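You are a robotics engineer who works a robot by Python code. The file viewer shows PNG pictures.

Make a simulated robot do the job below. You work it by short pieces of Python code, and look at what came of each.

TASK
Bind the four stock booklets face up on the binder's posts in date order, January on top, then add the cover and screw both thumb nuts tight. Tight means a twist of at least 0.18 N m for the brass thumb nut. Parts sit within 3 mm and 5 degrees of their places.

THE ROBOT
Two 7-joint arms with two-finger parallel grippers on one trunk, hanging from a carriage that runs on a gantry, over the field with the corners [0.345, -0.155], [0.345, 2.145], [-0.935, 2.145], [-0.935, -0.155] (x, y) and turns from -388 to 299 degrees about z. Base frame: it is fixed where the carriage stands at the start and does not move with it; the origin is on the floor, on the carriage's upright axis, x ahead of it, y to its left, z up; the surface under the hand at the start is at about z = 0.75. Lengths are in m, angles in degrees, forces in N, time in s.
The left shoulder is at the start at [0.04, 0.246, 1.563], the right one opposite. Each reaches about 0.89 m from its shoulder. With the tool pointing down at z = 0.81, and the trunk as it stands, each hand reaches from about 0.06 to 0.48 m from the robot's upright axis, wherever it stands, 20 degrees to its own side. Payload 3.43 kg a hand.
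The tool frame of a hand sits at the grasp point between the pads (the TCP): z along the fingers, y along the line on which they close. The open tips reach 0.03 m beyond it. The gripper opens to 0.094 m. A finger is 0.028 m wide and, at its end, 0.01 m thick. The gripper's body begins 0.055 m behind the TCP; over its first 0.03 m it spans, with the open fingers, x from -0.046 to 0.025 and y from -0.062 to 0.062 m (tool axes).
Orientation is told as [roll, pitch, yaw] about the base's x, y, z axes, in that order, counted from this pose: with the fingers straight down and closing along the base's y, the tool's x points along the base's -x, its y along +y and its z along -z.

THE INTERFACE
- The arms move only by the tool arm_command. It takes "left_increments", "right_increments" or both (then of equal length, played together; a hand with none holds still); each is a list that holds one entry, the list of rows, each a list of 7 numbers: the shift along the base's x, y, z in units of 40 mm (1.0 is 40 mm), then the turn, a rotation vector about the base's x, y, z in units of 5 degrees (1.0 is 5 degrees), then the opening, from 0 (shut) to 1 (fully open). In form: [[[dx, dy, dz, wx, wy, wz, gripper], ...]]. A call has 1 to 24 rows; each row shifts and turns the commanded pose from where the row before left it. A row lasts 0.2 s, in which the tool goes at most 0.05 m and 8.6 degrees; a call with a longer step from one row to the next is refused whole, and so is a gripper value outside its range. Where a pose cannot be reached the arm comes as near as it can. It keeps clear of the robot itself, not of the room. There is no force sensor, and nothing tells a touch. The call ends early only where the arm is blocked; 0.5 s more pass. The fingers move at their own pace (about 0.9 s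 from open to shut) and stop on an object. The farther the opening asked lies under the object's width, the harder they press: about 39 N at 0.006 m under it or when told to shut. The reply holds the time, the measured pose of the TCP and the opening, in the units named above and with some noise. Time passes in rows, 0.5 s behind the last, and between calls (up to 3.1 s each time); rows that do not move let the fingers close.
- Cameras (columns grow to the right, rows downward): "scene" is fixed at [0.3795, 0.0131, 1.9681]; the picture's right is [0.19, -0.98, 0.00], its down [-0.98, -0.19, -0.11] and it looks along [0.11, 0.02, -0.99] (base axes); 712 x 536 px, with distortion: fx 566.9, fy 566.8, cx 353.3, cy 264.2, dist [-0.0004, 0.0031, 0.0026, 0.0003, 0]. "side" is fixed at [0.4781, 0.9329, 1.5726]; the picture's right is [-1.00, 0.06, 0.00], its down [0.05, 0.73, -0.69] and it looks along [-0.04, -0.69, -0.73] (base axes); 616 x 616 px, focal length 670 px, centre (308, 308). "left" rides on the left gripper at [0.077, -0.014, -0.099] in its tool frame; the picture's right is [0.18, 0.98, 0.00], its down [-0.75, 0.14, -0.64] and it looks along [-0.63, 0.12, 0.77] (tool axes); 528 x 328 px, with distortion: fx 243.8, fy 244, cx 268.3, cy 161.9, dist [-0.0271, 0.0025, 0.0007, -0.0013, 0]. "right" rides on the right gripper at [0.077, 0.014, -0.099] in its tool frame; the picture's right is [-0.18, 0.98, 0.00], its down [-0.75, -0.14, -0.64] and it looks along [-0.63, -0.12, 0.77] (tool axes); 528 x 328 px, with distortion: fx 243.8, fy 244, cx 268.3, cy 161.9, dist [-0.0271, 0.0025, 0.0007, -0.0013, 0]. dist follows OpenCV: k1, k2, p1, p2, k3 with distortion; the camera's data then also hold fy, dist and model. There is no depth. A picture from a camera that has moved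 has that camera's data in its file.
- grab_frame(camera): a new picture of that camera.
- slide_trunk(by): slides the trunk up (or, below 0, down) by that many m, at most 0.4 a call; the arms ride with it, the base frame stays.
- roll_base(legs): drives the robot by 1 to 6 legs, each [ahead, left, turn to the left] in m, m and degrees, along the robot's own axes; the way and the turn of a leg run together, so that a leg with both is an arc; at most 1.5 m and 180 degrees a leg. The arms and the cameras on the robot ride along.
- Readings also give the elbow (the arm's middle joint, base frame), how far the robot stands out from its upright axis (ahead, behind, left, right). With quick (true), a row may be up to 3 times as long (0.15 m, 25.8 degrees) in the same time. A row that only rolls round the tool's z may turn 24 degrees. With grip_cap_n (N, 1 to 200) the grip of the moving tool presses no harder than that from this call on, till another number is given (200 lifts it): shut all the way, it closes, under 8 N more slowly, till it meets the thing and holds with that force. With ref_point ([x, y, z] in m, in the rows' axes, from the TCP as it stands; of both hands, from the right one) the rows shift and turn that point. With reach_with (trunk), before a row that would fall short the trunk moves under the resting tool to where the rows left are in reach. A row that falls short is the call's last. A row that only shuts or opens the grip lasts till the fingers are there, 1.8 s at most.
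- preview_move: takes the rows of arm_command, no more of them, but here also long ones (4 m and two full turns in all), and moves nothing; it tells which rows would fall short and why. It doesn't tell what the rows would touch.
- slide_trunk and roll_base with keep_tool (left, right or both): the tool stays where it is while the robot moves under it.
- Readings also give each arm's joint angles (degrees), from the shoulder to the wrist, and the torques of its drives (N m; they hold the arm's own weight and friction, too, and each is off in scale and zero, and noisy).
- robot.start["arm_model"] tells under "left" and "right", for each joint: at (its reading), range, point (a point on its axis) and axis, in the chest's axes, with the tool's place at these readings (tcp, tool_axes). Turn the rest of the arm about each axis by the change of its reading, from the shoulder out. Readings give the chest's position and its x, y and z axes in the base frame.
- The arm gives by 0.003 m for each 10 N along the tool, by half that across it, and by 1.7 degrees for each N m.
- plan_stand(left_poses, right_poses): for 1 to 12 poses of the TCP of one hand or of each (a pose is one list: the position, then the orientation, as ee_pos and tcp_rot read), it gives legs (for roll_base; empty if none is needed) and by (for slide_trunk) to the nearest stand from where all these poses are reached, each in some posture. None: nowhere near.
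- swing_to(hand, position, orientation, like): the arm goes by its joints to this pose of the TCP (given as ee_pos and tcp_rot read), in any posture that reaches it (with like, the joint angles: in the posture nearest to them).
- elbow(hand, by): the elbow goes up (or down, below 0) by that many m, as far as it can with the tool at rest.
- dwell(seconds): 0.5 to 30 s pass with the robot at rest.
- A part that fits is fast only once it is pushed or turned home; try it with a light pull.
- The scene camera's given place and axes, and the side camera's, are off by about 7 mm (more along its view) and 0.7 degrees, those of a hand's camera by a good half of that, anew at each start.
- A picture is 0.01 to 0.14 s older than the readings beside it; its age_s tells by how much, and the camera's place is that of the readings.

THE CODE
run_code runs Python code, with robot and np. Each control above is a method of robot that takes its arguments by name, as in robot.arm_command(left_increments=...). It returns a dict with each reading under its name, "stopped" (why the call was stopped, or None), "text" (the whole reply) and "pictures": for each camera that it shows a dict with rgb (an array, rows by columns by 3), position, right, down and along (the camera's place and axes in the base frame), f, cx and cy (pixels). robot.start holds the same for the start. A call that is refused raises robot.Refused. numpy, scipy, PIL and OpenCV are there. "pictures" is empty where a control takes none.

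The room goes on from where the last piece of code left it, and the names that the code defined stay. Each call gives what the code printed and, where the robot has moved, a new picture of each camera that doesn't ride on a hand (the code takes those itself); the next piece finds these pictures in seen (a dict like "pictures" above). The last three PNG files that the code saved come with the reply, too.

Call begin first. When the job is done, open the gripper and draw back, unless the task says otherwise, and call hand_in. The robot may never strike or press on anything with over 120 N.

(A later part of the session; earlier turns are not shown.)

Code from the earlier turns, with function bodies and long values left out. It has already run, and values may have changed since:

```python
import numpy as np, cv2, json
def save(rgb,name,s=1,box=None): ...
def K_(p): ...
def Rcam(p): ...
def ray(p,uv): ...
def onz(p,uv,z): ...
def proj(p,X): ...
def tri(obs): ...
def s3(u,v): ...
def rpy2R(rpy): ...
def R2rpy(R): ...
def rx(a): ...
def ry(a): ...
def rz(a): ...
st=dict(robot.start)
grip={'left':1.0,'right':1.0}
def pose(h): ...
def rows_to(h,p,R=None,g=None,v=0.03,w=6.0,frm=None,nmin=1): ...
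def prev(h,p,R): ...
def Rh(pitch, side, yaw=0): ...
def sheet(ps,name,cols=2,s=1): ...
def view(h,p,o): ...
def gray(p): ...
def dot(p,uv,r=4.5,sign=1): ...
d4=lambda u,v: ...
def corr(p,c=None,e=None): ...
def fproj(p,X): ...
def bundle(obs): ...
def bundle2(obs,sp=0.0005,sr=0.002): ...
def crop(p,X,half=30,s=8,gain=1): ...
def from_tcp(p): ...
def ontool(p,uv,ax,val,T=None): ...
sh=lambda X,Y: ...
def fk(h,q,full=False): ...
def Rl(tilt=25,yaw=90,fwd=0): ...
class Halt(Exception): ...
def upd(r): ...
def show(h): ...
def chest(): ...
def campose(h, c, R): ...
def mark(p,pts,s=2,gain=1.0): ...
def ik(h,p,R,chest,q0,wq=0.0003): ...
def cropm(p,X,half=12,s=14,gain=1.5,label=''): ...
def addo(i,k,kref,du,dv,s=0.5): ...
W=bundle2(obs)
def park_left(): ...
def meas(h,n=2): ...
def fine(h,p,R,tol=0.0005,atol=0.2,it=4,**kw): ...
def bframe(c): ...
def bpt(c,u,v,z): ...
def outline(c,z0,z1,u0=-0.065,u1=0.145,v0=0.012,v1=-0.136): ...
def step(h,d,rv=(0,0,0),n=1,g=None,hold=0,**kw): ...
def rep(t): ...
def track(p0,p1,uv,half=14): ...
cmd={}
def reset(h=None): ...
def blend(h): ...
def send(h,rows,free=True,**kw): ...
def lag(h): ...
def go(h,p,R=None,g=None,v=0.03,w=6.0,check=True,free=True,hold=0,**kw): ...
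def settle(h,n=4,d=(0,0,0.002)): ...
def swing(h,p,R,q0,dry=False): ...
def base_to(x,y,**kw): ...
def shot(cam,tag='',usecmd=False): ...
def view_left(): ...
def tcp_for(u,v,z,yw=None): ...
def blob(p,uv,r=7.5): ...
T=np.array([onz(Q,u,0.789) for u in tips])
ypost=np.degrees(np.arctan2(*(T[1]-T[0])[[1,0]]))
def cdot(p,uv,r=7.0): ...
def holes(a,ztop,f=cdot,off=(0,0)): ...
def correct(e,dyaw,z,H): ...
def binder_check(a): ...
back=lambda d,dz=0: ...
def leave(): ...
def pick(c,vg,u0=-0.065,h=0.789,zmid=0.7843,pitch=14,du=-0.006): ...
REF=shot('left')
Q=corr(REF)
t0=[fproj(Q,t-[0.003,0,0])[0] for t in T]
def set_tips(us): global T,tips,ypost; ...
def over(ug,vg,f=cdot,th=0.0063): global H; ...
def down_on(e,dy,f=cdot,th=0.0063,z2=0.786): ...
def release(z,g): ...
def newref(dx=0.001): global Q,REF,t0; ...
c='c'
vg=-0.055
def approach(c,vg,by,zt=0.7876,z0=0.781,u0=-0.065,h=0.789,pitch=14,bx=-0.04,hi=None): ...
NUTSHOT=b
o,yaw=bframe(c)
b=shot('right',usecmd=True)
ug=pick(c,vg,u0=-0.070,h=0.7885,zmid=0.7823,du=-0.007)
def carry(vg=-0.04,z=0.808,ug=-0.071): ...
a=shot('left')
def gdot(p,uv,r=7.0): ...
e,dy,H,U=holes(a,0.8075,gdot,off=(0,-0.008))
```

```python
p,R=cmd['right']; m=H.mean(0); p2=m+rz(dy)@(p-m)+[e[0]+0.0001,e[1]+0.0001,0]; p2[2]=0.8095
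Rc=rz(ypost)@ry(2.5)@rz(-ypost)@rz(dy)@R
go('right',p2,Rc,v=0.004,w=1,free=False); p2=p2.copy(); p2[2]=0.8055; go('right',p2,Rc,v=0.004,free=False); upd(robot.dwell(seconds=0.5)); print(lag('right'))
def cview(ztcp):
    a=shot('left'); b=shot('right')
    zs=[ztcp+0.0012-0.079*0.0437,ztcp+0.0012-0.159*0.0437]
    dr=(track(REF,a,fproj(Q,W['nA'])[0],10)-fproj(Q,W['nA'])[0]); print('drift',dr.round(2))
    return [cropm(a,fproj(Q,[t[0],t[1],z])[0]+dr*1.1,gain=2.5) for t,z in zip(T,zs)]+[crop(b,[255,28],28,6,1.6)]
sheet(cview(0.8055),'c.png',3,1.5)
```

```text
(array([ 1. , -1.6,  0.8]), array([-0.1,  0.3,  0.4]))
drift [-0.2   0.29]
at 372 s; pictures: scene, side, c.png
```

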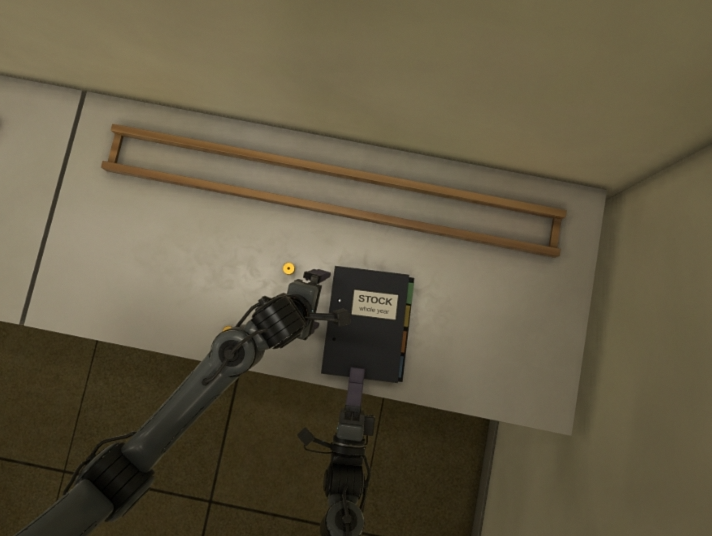

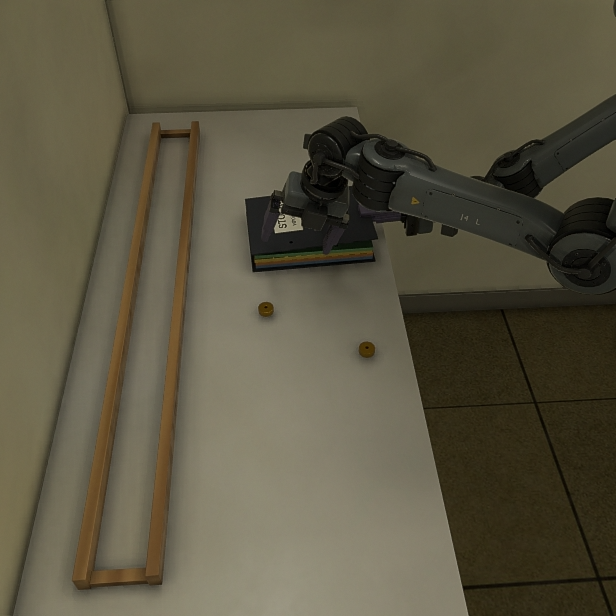

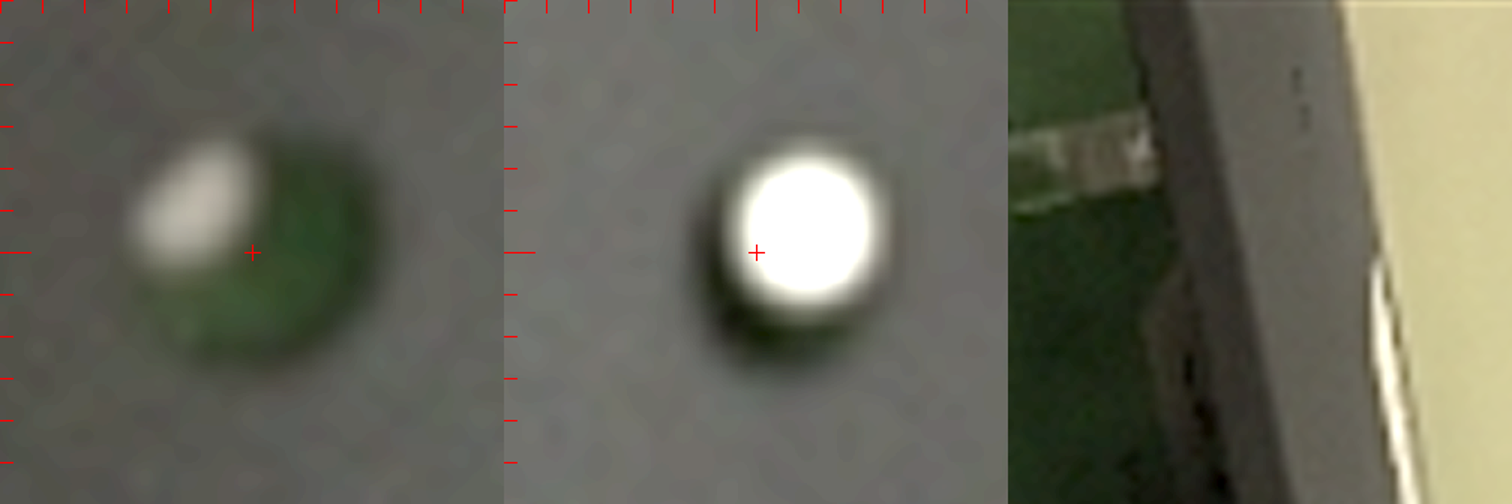

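```python
correct([0.0003,-0.0007],0,0.809,H); correct([0,0],0,0.8055,H); print(lag('right'))
sheet(cview(0.8045),'c.png',3,1.5)
```

```text
(array([ 0.3, -1. ,  0.4]), array([-0.1,  0.2,  0.3]))
drift [-0.26  0.37]
at 374 s; pictures: scene, side, c.png
```

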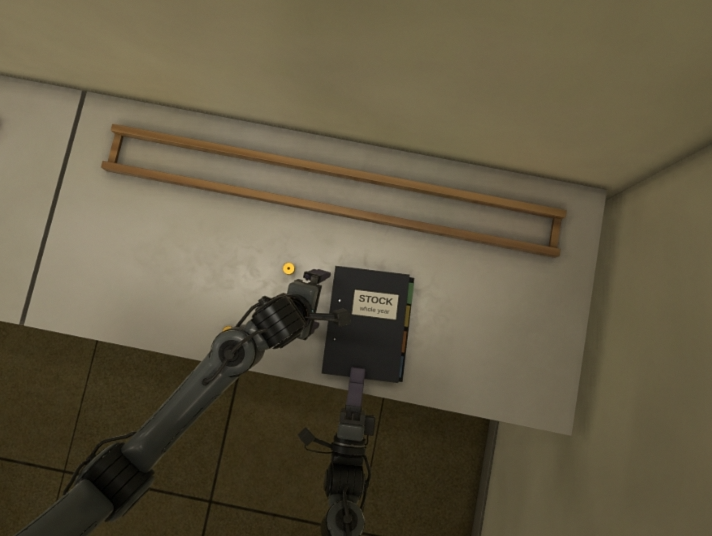

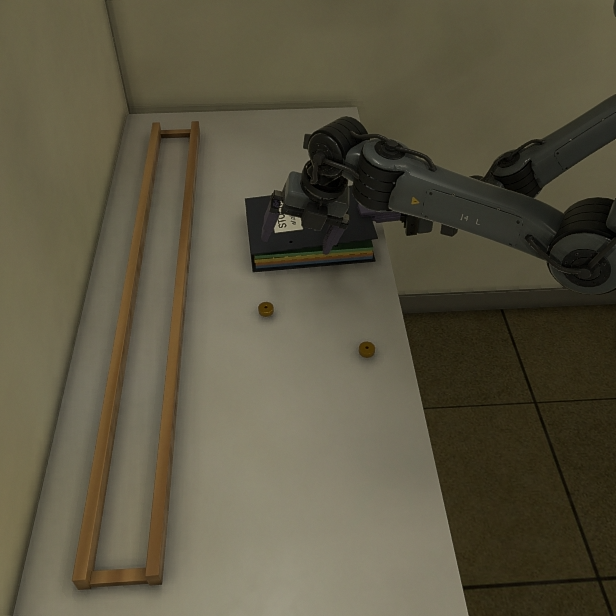

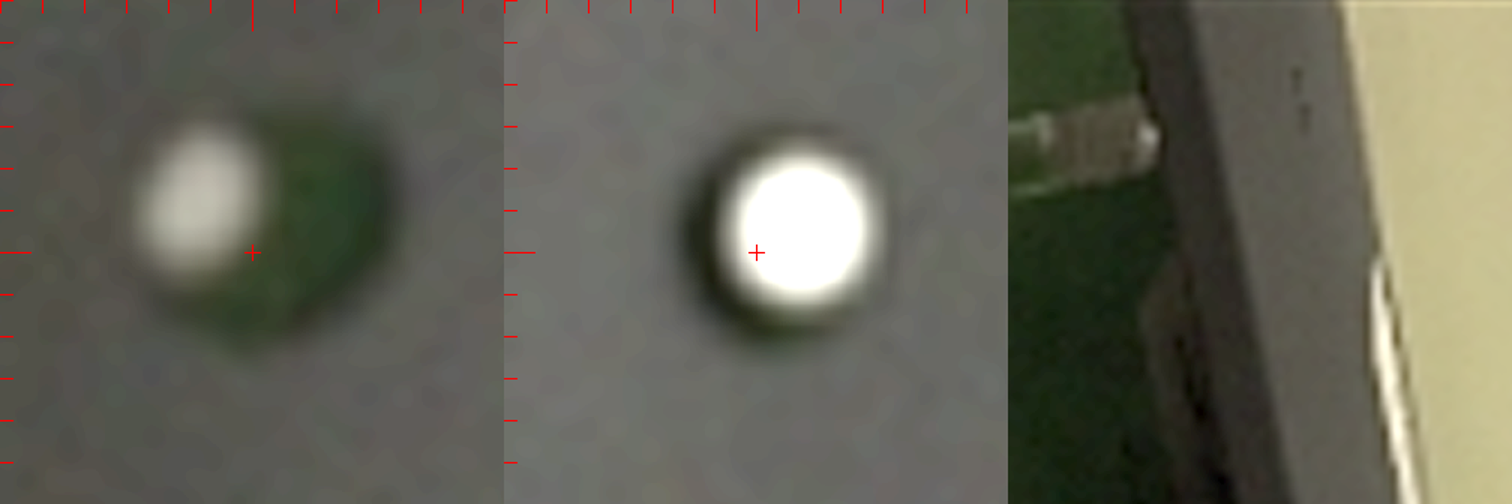

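```python
correct([0.0001,0],0,0.7995,H); print(lag('right')); ims=cview(0.7985)
correct([0,0],0,0.7950,H); print(lag('right')); ims+=cview(0.794)
sheet(ims,'c.png',3,1.4)
save(mark(shot('right'),[],2,1.6),'r.png')
```

```text
(array([ 0.7, -1.2,  0. ]), array([-0.1,  0.2,  0.3]))
drift [-0.03  0.07]
(array([ 0.1, -1.1,  1.2]), array([-0. ,  0.2,  0.4]))
drift [-0.09  0.16]
at 376 s; pictures: scene, side, c.png, r.png
```

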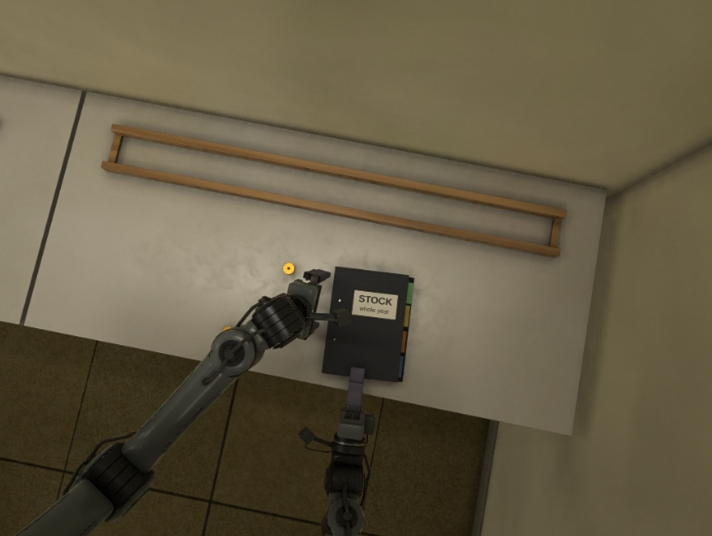

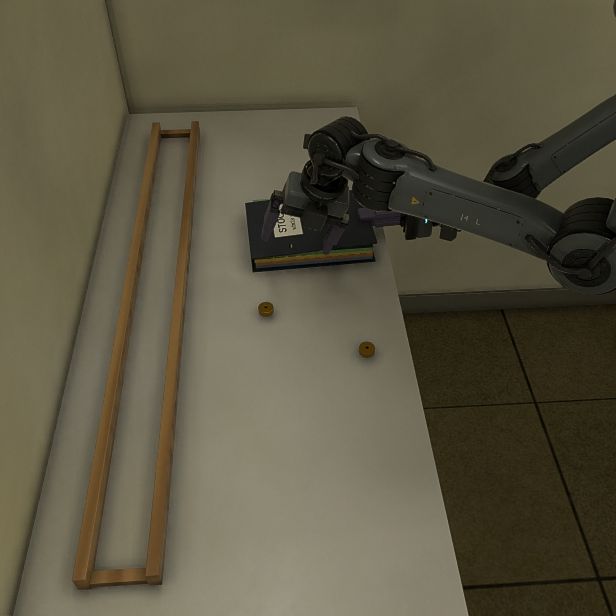

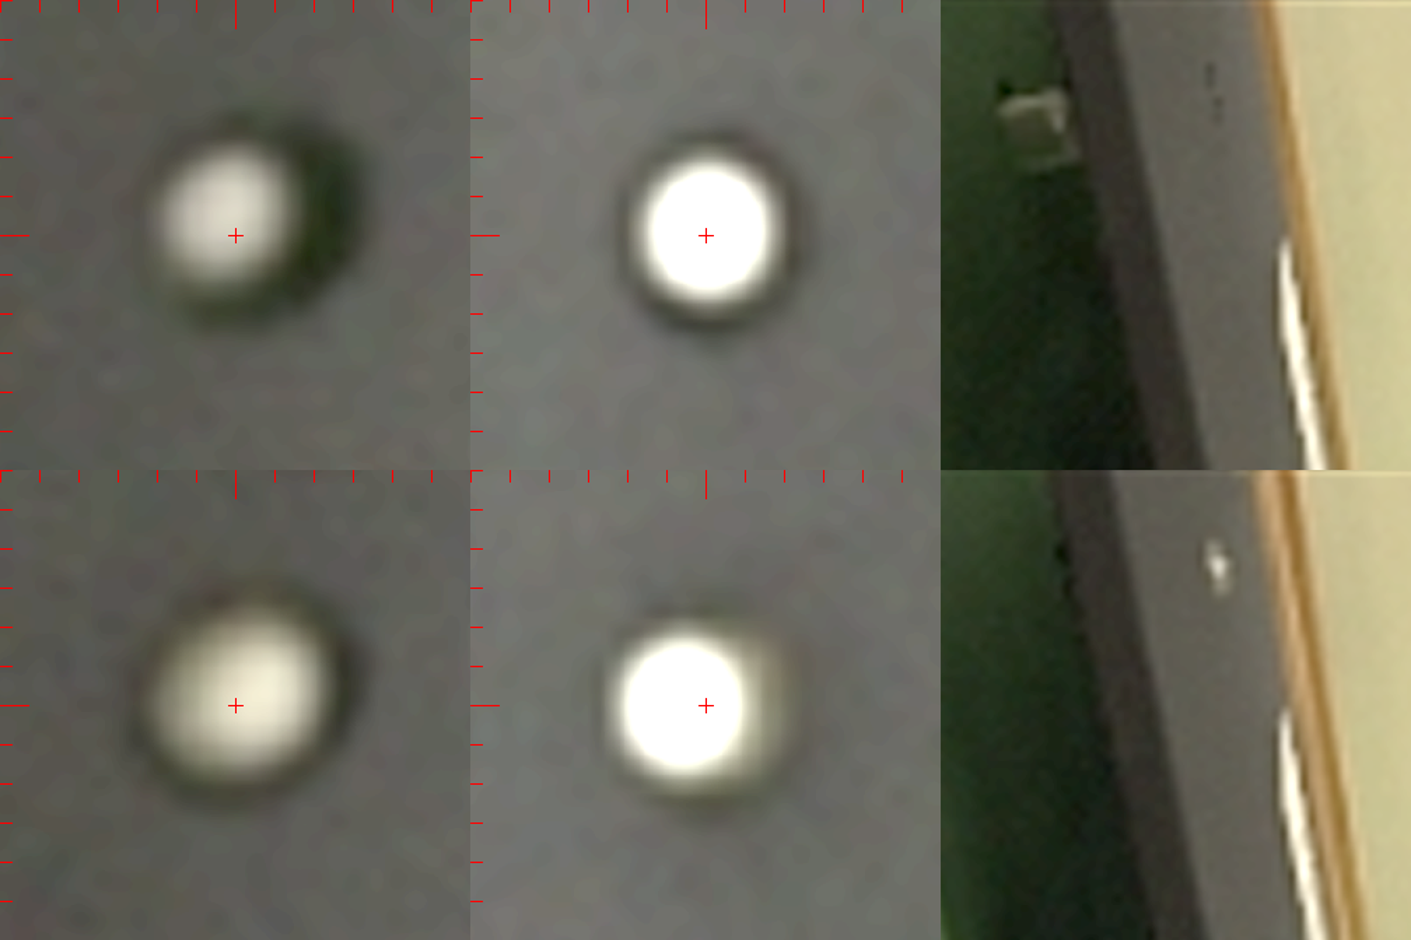

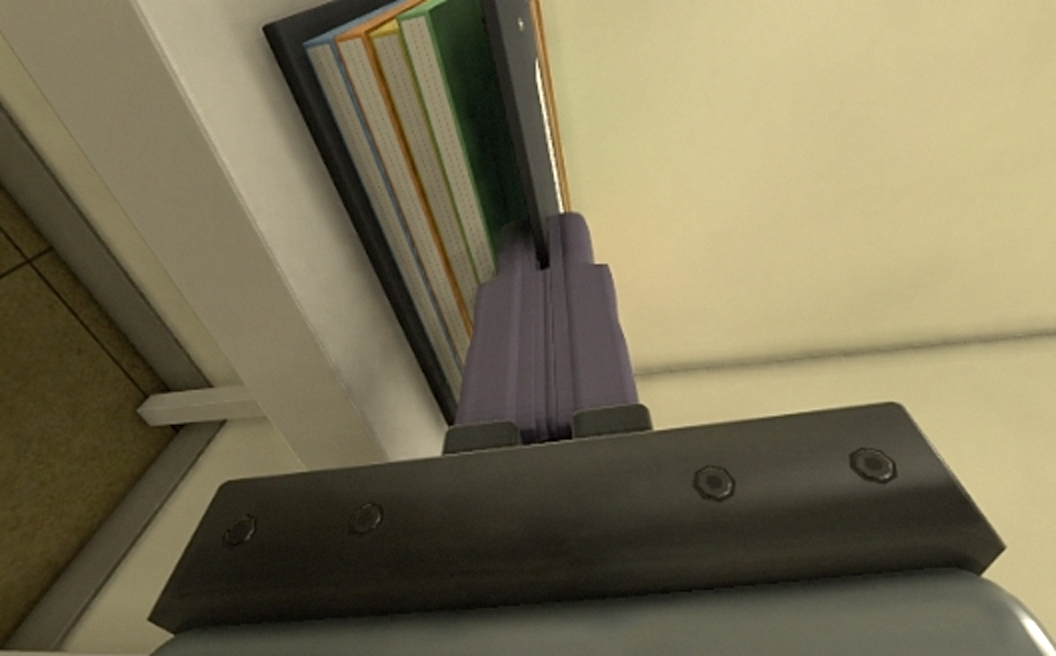

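```python
step('right',(0,0,0),g=0.075,hold=3); print(st['right_opening'],lag('right')); b0=shot('right'); a0=shot('left')
go('right',back(0.003,0.0012),v=0.002,free=False); print(lag('right'))
go('right',back(0.010),v=0.002,free=False); b1=shot('right')
go('right',back(0.022),v=0.003,free=False); upd(robot.dwell(seconds=0.5)); b2=shot('right'); a=shot('left')
go('right',back(0.01)+[0,0.03,0],v=0.01,g=0.25); b3=shot('right')
sheet([mark(p,[],1.5,1.4) for p in(b0,b1,b2,b3,a0,a)],'c.png',2,1)
```

```text
0.006 (array([ 0.3, -0.4,  1.9]), array([ 0. , -0. ,  0.5]))
(array([ 1.1, -1.1,  0.9]), array([-0. ,  0.1,  0.5]))
at 384 s; pictures: scene, side, c.png
```

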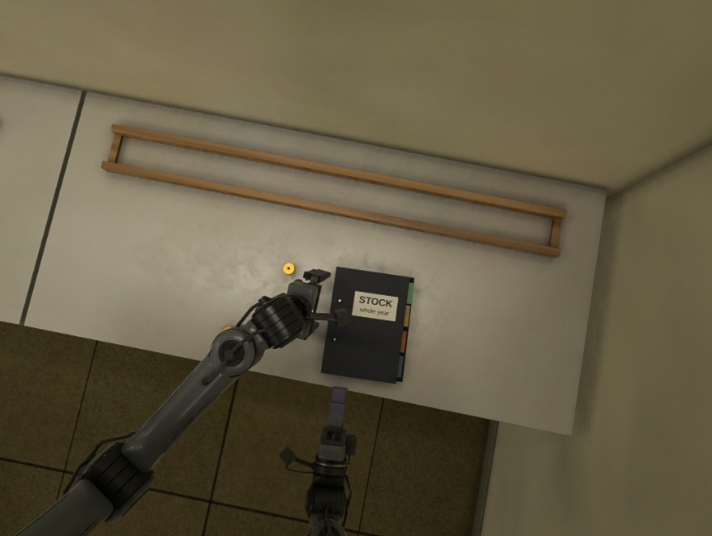

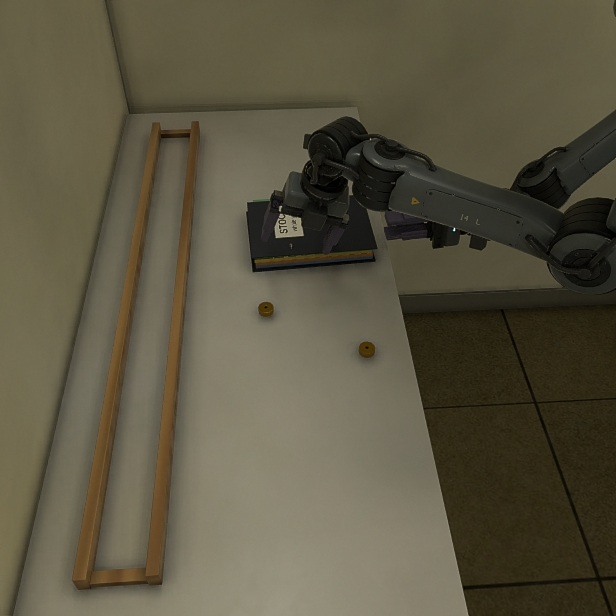

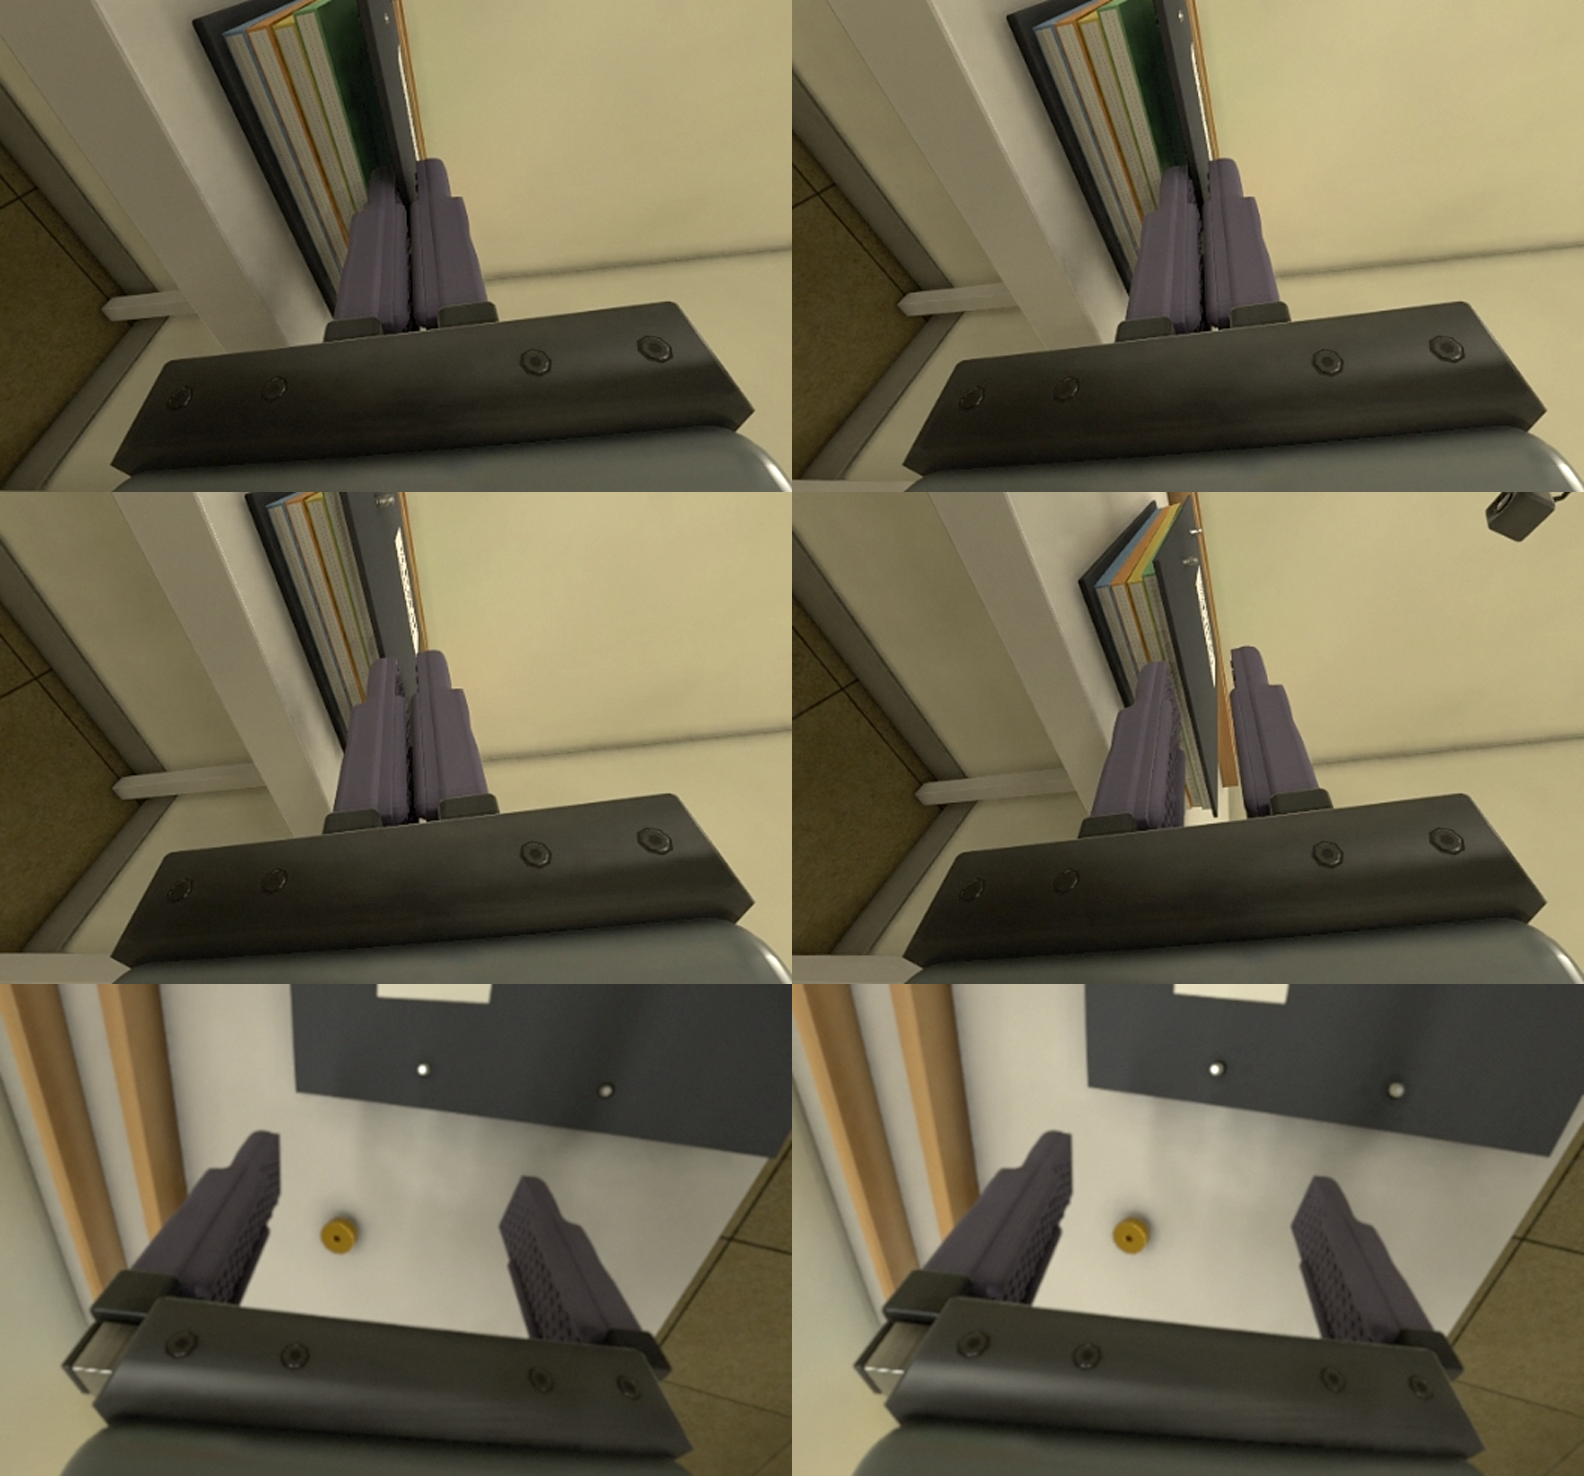

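```python
q=corr(NUTSHOT)
V=np.array([onz(q,(u/2-.25,v/2-.25),0.7645) for u,v in[(179,114),(215,122),(243,148),(264,187),(259,221),(243,238),(217,246),(187,237),(160,209),(146,168),(155,131)]])
ctr=onz(q,(212/2-.25,181/2-.25),0.7645); print(ctr,np.hypot(*(V-ctr)[:,:2].T).round(4),np.degrees(np.arctan2(*(V-ctr)[:,[1,0]].T)).round(0))
go('right',[0.25,-0.03,0.785],Rh(0,1,20),v=0.01); b1=shot('right')
go('right',[0.25,0.04,0.785],Rh(0,1,3.6),v=0.01); b2=shot('right')
sheet([mark(b1,[],3,1.6)[:900,400:1200],mark(b2,[],3,1.6)[:900,400:1200]],'r.png',2)
s=shot('scene'); save(crop(s,[368,325],70,7,1.8),'s.png')
```

```text
[0.4946 0.1726 0.7645] [0.0128 0.0121 0.0115 0.0128 0.0128 0.0126 0.0129 0.0131 0.0128 0.0127 0.0127] [  82.   47.   11.  -31.  -68.  -95. -125. -153.  177.  145.  111.]
at 387 s; pictures: scene, side, r.png, s.png
```

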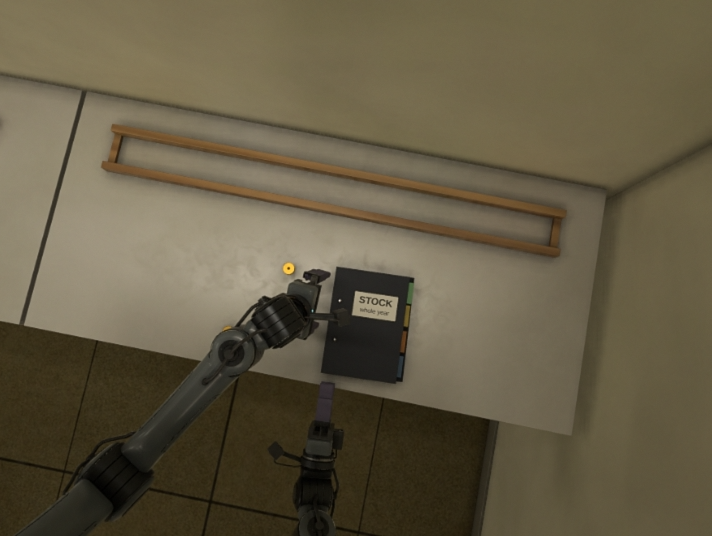

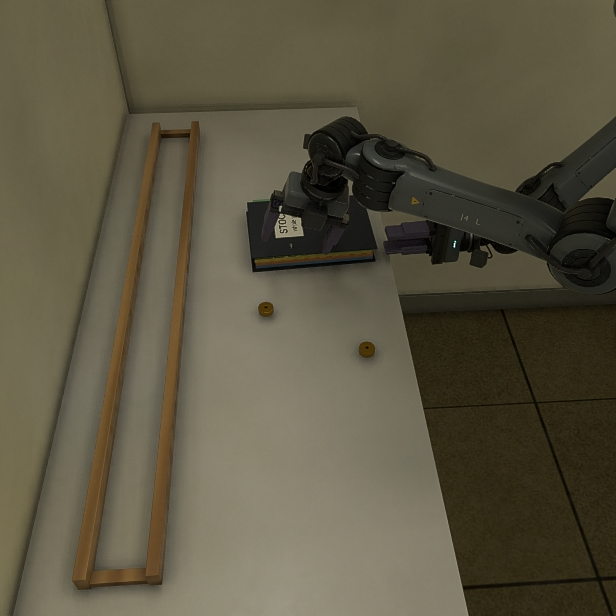

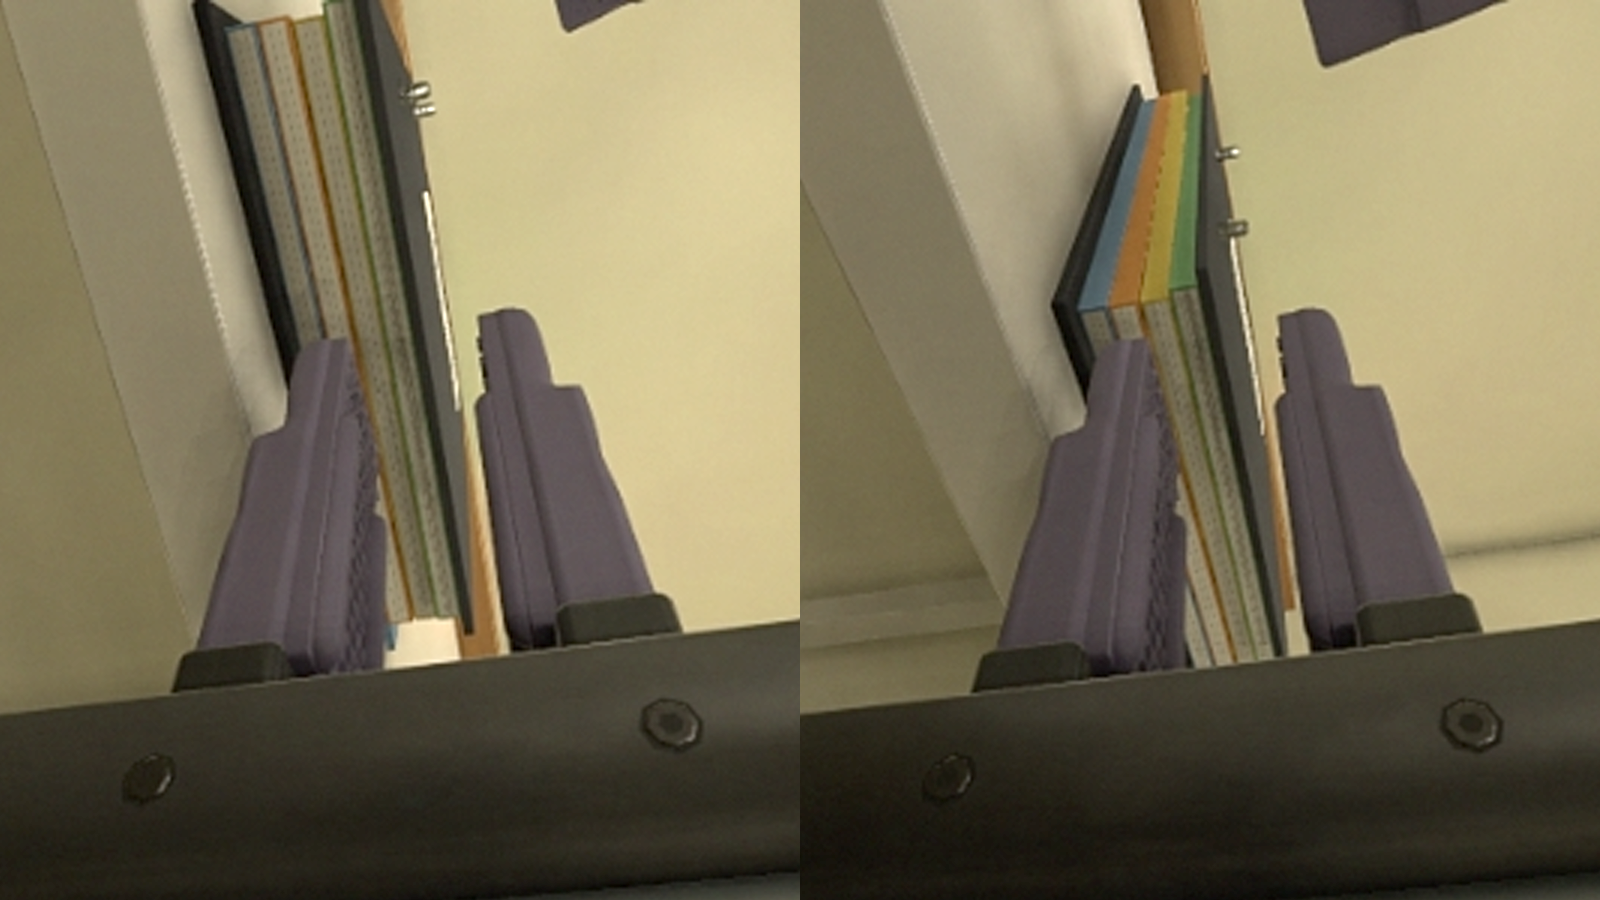

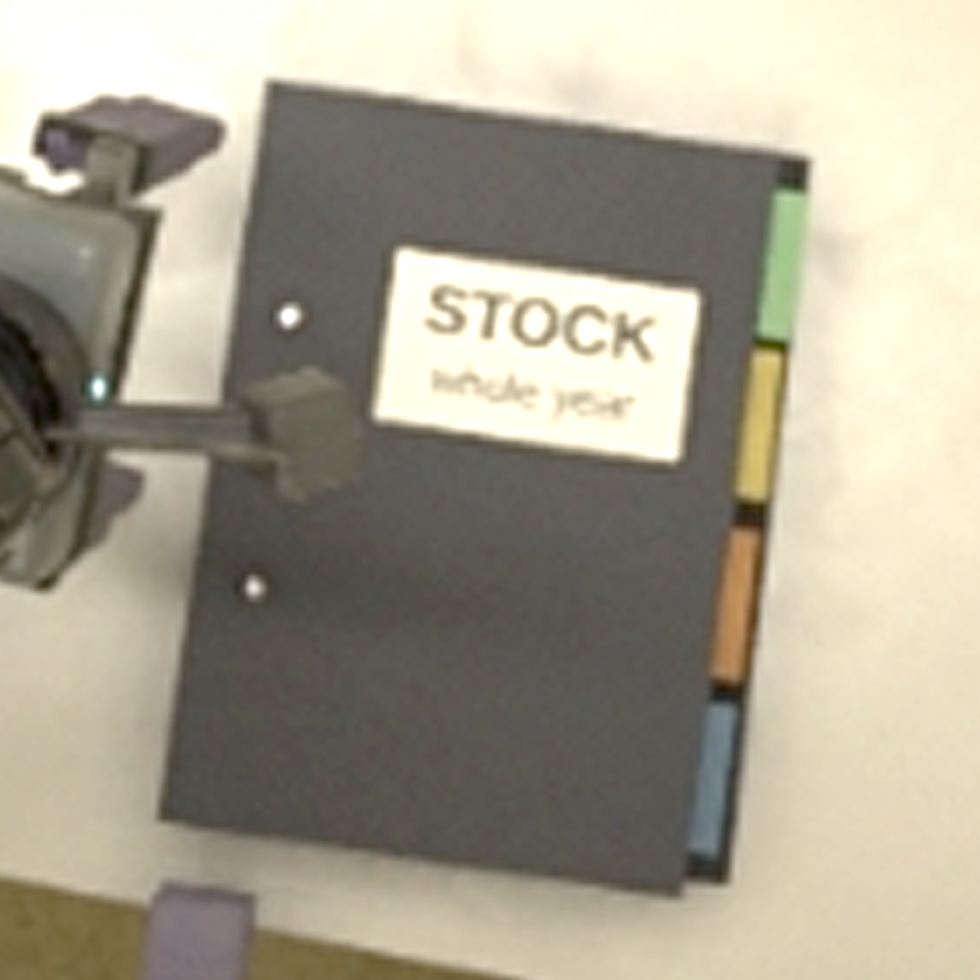

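```python
go('right',[0.235,0.04,0.80],Rh(0,1,10)); go('right',[0.25,0.03,0.88],Rh(5,1,12))
go('left',[0.43,0.22,0.88],rpy2R([0,0,30])); show('left')
base_to(-0.055,0.08); show('left'); show('right')
r=upd(robot.slide_trunk(by=0.015)); reset(); print(chest())
for yaw in(129,39,-51,-141):
    for P in([0.495,0.173,0.782],[0.447,0.052,0.81],[0.367,0.047,0.81]):
        q,e=ik('left',np.array(P),rpy2R([0,0,yaw]),chest(),[15,0,-25,75,0,-88,yaw+25]); print(yaw,P,q.round(0),round(e,4))
```

```text
Traceback (most recent call last):
  File "code68", line 3, in <module>
    go('left',[0.43,0.22,0.88],rpy2R([0,0,30])); show('left')
    ~~^^^^^^^^^^^^^^^^^^^^^^^^^^^^^^^^^^^^^^^^^
  File "code32", line 31, in go
    if 'every row is in reach' not in t: raise Halt('preview: '+t)
                                         ^^^^^^^^^^^^^^^^^^^^^^^^^
Halt: preview: left hand would fall short: row 1 (row 1: the arm would meet the robot's body; short by 0.024 m and 11.0 degrees; another posture of the arm reaches the last pose; with reach_with the robot looks for a place from which the rows are in reach)
at 389 s; pictures: scene, side
```

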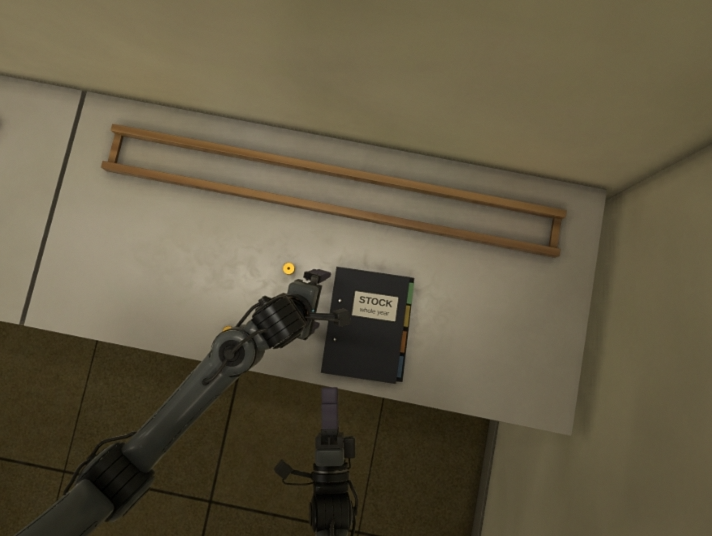

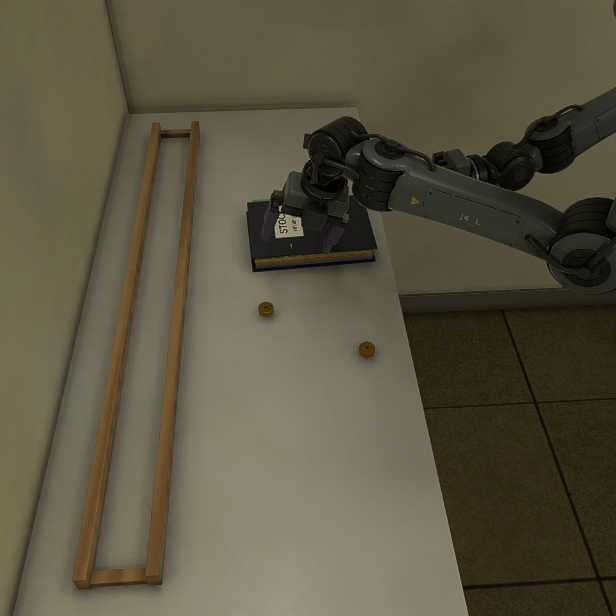

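```python
go('left',[0.43,0.27,0.88]); show('left')
base_to(-0.055,0.07); show('left'); show('right')
r=upd(robot.slide_trunk(by=0.02)); reset(); print(chest())
for yaw in(129,39,-51,-141):
    for P in([0.495,0.173,0.782],[0.447,0.052,0.81],[0.367,0.047,0.81]):
        q,e=ik('left',np.array(P),rpy2R([0,0,yaw]),chest(),[15,0,-25,75,0,-88,yaw+25]); print(yaw,P,q.round(0),round(e,4))
go('left',[0.495,0.173,0.85],rpy2R([0,0,69])); show('left')
```

```text
left [0.4316, 0.2702, 0.8812] [-17.2, 9.7, 84.4] open 0.094 q [6.9, -9.2, -1.6, 96.2, -24.8, -86.3, 112.7] elbow [0.0243, 0.3495, 1.0029] t 390.6
base [-0.0533, 0.0707, -0.3] [-0.0529  0.0686  1.3307] [0.579, 0.237, 0.312, 0.306]
left [0.4618, 0.1823, 0.88] [-17.2, 9.8, 84.5] open 0.094 q [7.0, -9.1, -1.8, 96.1, -24.7, -86.4, 112.8] elbow [0.0615, 0.2622, 1.0007] t 392.2
right [0.2804, -0.0591, 0.8806] [85.0, 0.1, -78.0] open 0.0232 q [-43.0, -2.8, -8.5, 109.7, -7.3, 16.7, 79.4] elbow [-0.2204, -0.1532, 1.062] t 392.2
[-0.0535  0.0684  1.3473]
129 [0.495, 0.173, 0.782] [ 27.  -4. -15.  54. -21. -80. 165.] 0.0001
129 [0.447, 0.052, 0.81] [ 23. -11. -26.  61. -12. -86. 169.] 0.0003
129 [0.367, 0.047, 0.81] [ 10.  -7. -34.  79.  -3. -91. 167.] 0.0002
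39 [0.495, 0.173, 0.782] [ 27.  -4. -15.  54. -21. -80.  75.] 0.0001
39 [0.447, 0.052, 0.81] [ 25. -10. -26.  59. -27. -85.  93.] 0.0003
39 [0.367, 0.047, 0.81] [ 10.  -7. -34.  79.  -3. -91.  77.] 0.0002
-51 [0.495, 0.173, 0.782] [ 27.  -4. -15.  54. -21. -80. -15.] 0.0001
-51 [0.447, 0.052, 0.81] [ 25. -10. -26.  59. -27. -85.   3.] 0.0003
-51 [0.367, 0.047, 0.81] [ 10.  -7. -34.  79.  -3. -91. -13.] 0.0002
-141 [0.495, 0.173, 0.782] [  27.   -4.  -15.   54.  -21.  -80. -105.] 0.0001
-141 [0.447, 0.052, 0.81] [ 25. -10. -26.  59. -27. -85. -87.] 0.0003
-141 [0.367, 0.047, 0.81] [  10.   -7.  -34.   79.   -3.  -91. -103.] 0.0002
left [0.4939, 0.1723, 0.8497] [-0.3, -0.2, 69.3] open 0.094 q [24.1, -5.6, -9.8, 68.0, -26.0, -92.6, 106.8] elbow [0.1522, 0.2739, 1.0524] t 395.2
at 395 s; pictures: scene, side
```

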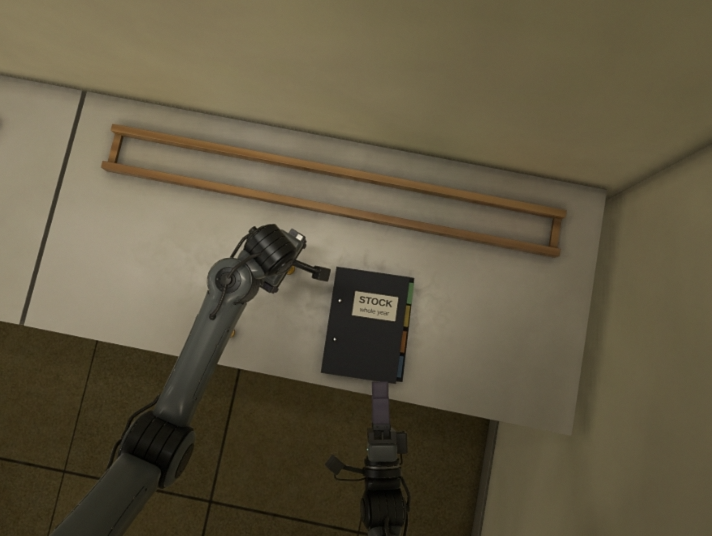

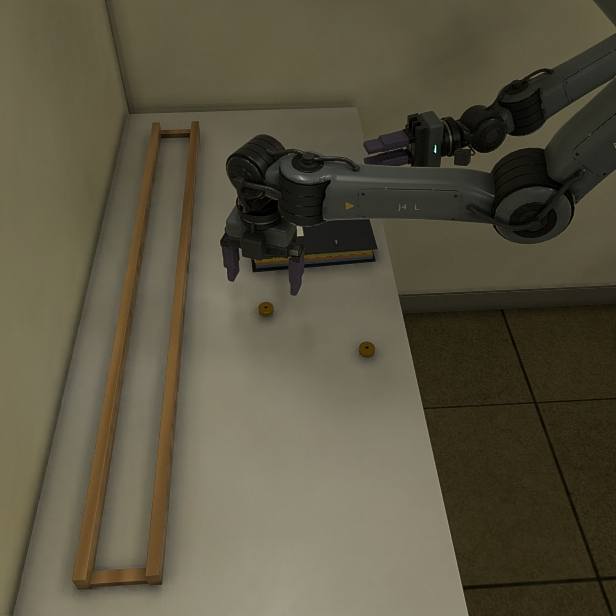

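```python
def yawof(h):
    R=cmd[h][1]; return np.degrees(np.arctan2(-R[1,0],-R[0,0]))
def spin(h,deg,dz=0.0,w=8.0,g=None,**kw):
    n=max(1,int(np.ceil(abs(deg)/w))); g=grip[h] if g is None else g
    return send(h,[[0,0,dz/n/0.04,0,0,deg/n/5,g]]*n,free=False,**kw)
def level(h,yaw):
    go(h,cmd[h][0],rpy2R([0,0,yaw]),check=False)
go('left',[0.495,0.173,0.815],rpy2R([0,0,69]),g=0.5); settle('left',6); go('left',[0.495,0.173,0.80],rpy2R([0,0,69]),v=0.008); show('left')
def ring(X,f,steps=(0,-90,-90,-90),pre=0):
    out=[]
    for i,d in enumerate(steps):
        d=d+(pre if i==0 else 0)
        if d: spin('left',d)
        upd(robot.dwell(seconds=0.5)); s=shot('left',usecmd=True); uv=f(s,fproj(corr(s),X)[0]); out.append((s,uv)); print(round(yawof('left')),st['left_joint angles'],lag('left'),uv.round(2))
    P,res=tri([(corr(s),uv) for s,uv in out]); print('point',P,'from axis mm',((P-cmd['left'][0])*1e3).round(2),res)
    sheet([cropm(s,uv,30,6) for s,uv in out],'c.png',4); return P,out
PA,outA=ring(W['nA'],lambda s,u:dot(s,u,6.0),pre=30)
```

```text
left [0.4939, 0.1726, 0.8001] [0.1, 0.0, 69.0] open 0.0471 q [26.2, -3.7, -13.5, 57.6, -24.4, -83.5, 107.1] elbow [0.1644, 0.2874, 1.0606] t 400.9
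99 [24.2, -5.4, -13.6, 59.8, -8.5, -84.5, 122.2] (array([-0.1,  1.9,  0.1]), array([-0.1, -0.1,  0.1])) [271.9  110.45]
9 [32.6, 0.2, -18.5, 50.3, -50.5, -77.0, 74.5] (array([-1.3,  1.5, -0. ]), array([ 0.2,  0.1, -0.2])) [261.41 113.65]
-81 [44.5, 5.4, -42.5, 41.1, -66.8, -55.5, 12.0] (array([-1.2,  1. , -0.3]), array([ 0.1, -0.1, -0.1])) [255.04 124.69]
-171 [53.7, 7.3, -67.6, 39.6, -68.7, -34.0, -62.6] (array([-0.8,  1.5, -0.4]), array([ 0.1,  0. , -0.1])) [278.6  122.67]
point [0.4924 0.1662 0.7533] from axis mm [ -2.52  -6.76 -46.71] [array([1.2, 0.2]), array([-4.2, -1.8]), array([4. , 0.5]), array([-4.4,  1.4])]
at 412 s; pictures: scene, side, c.png
```

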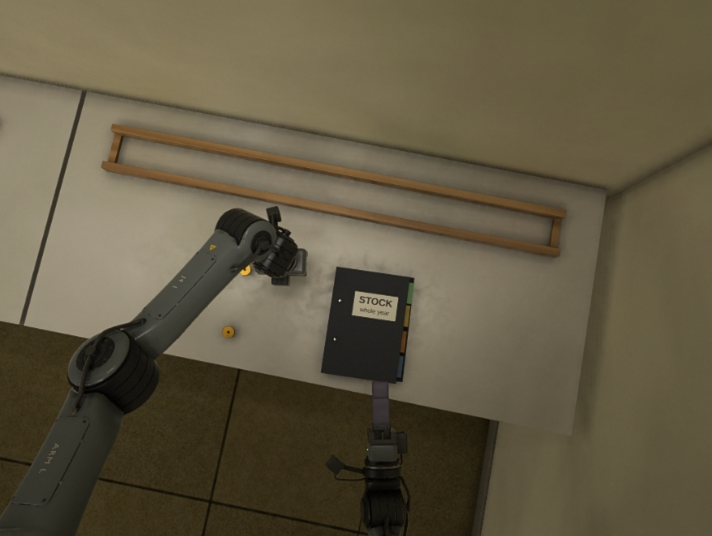

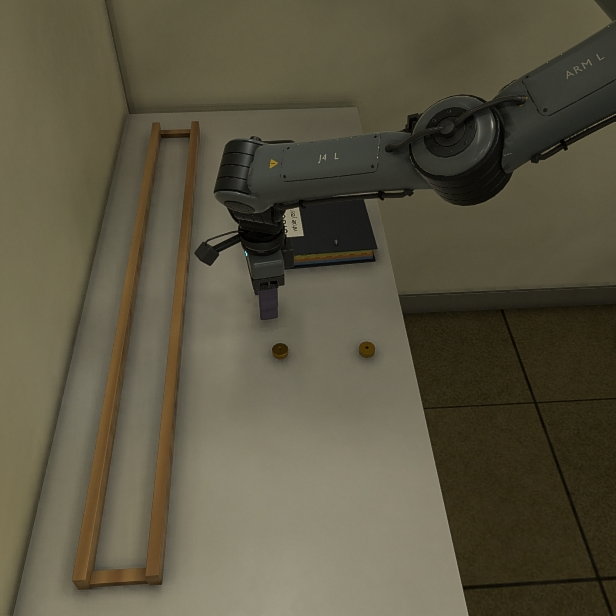

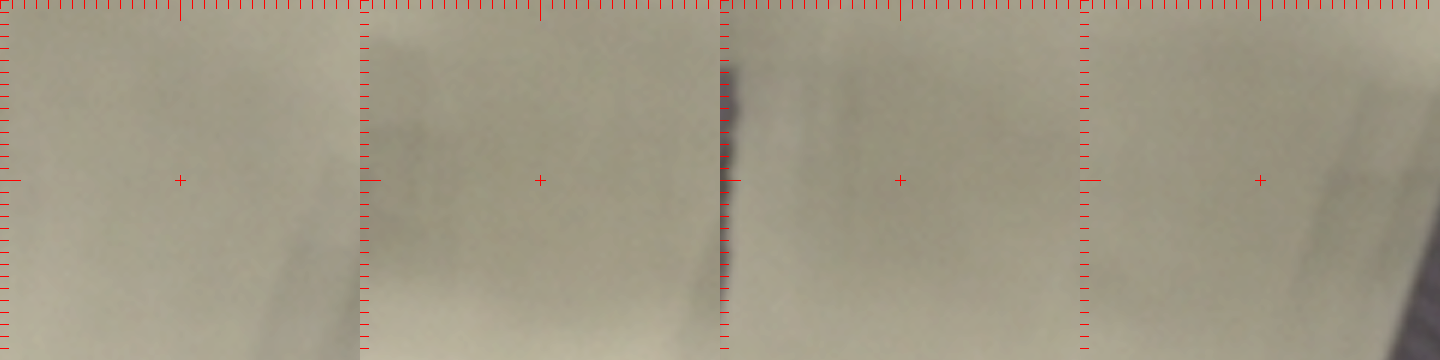

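```python
sheet([s for s,_ in outA],'l.png',2,1.4)
d=shot('side'); s=shot('scene')
sheet([crop(d,[280,351],25,12,1.6),crop(d,[366,350],25,12,1.6),crop(s,[247,271],25,12,1.3)],'c.png',3)
print(onz(corr(d),(280,351),0.757),onz(corr(s),(246,271),0.764)); show('left'); print(st['left_joint torques'],chest())
```

```text
[0.4747 0.2634 0.757 ] [0.4712 0.2607 0.764 ]
left [0.4941, 0.1745, 0.7996] [-0.1, 0.0, -171.1] open 0.0471 q [53.7, 7.3, -67.6, 39.6, -68.7, -34.0, -62.6] elbow [0.2655, 0.3263, 1.1579] t 412.4
[22.78, -1.84, 4.4, 4.6, 0.1, -0.03, 0.1] [-0.0535  0.0692  1.3497]
at 412 s; pictures: l.png, c.png
```

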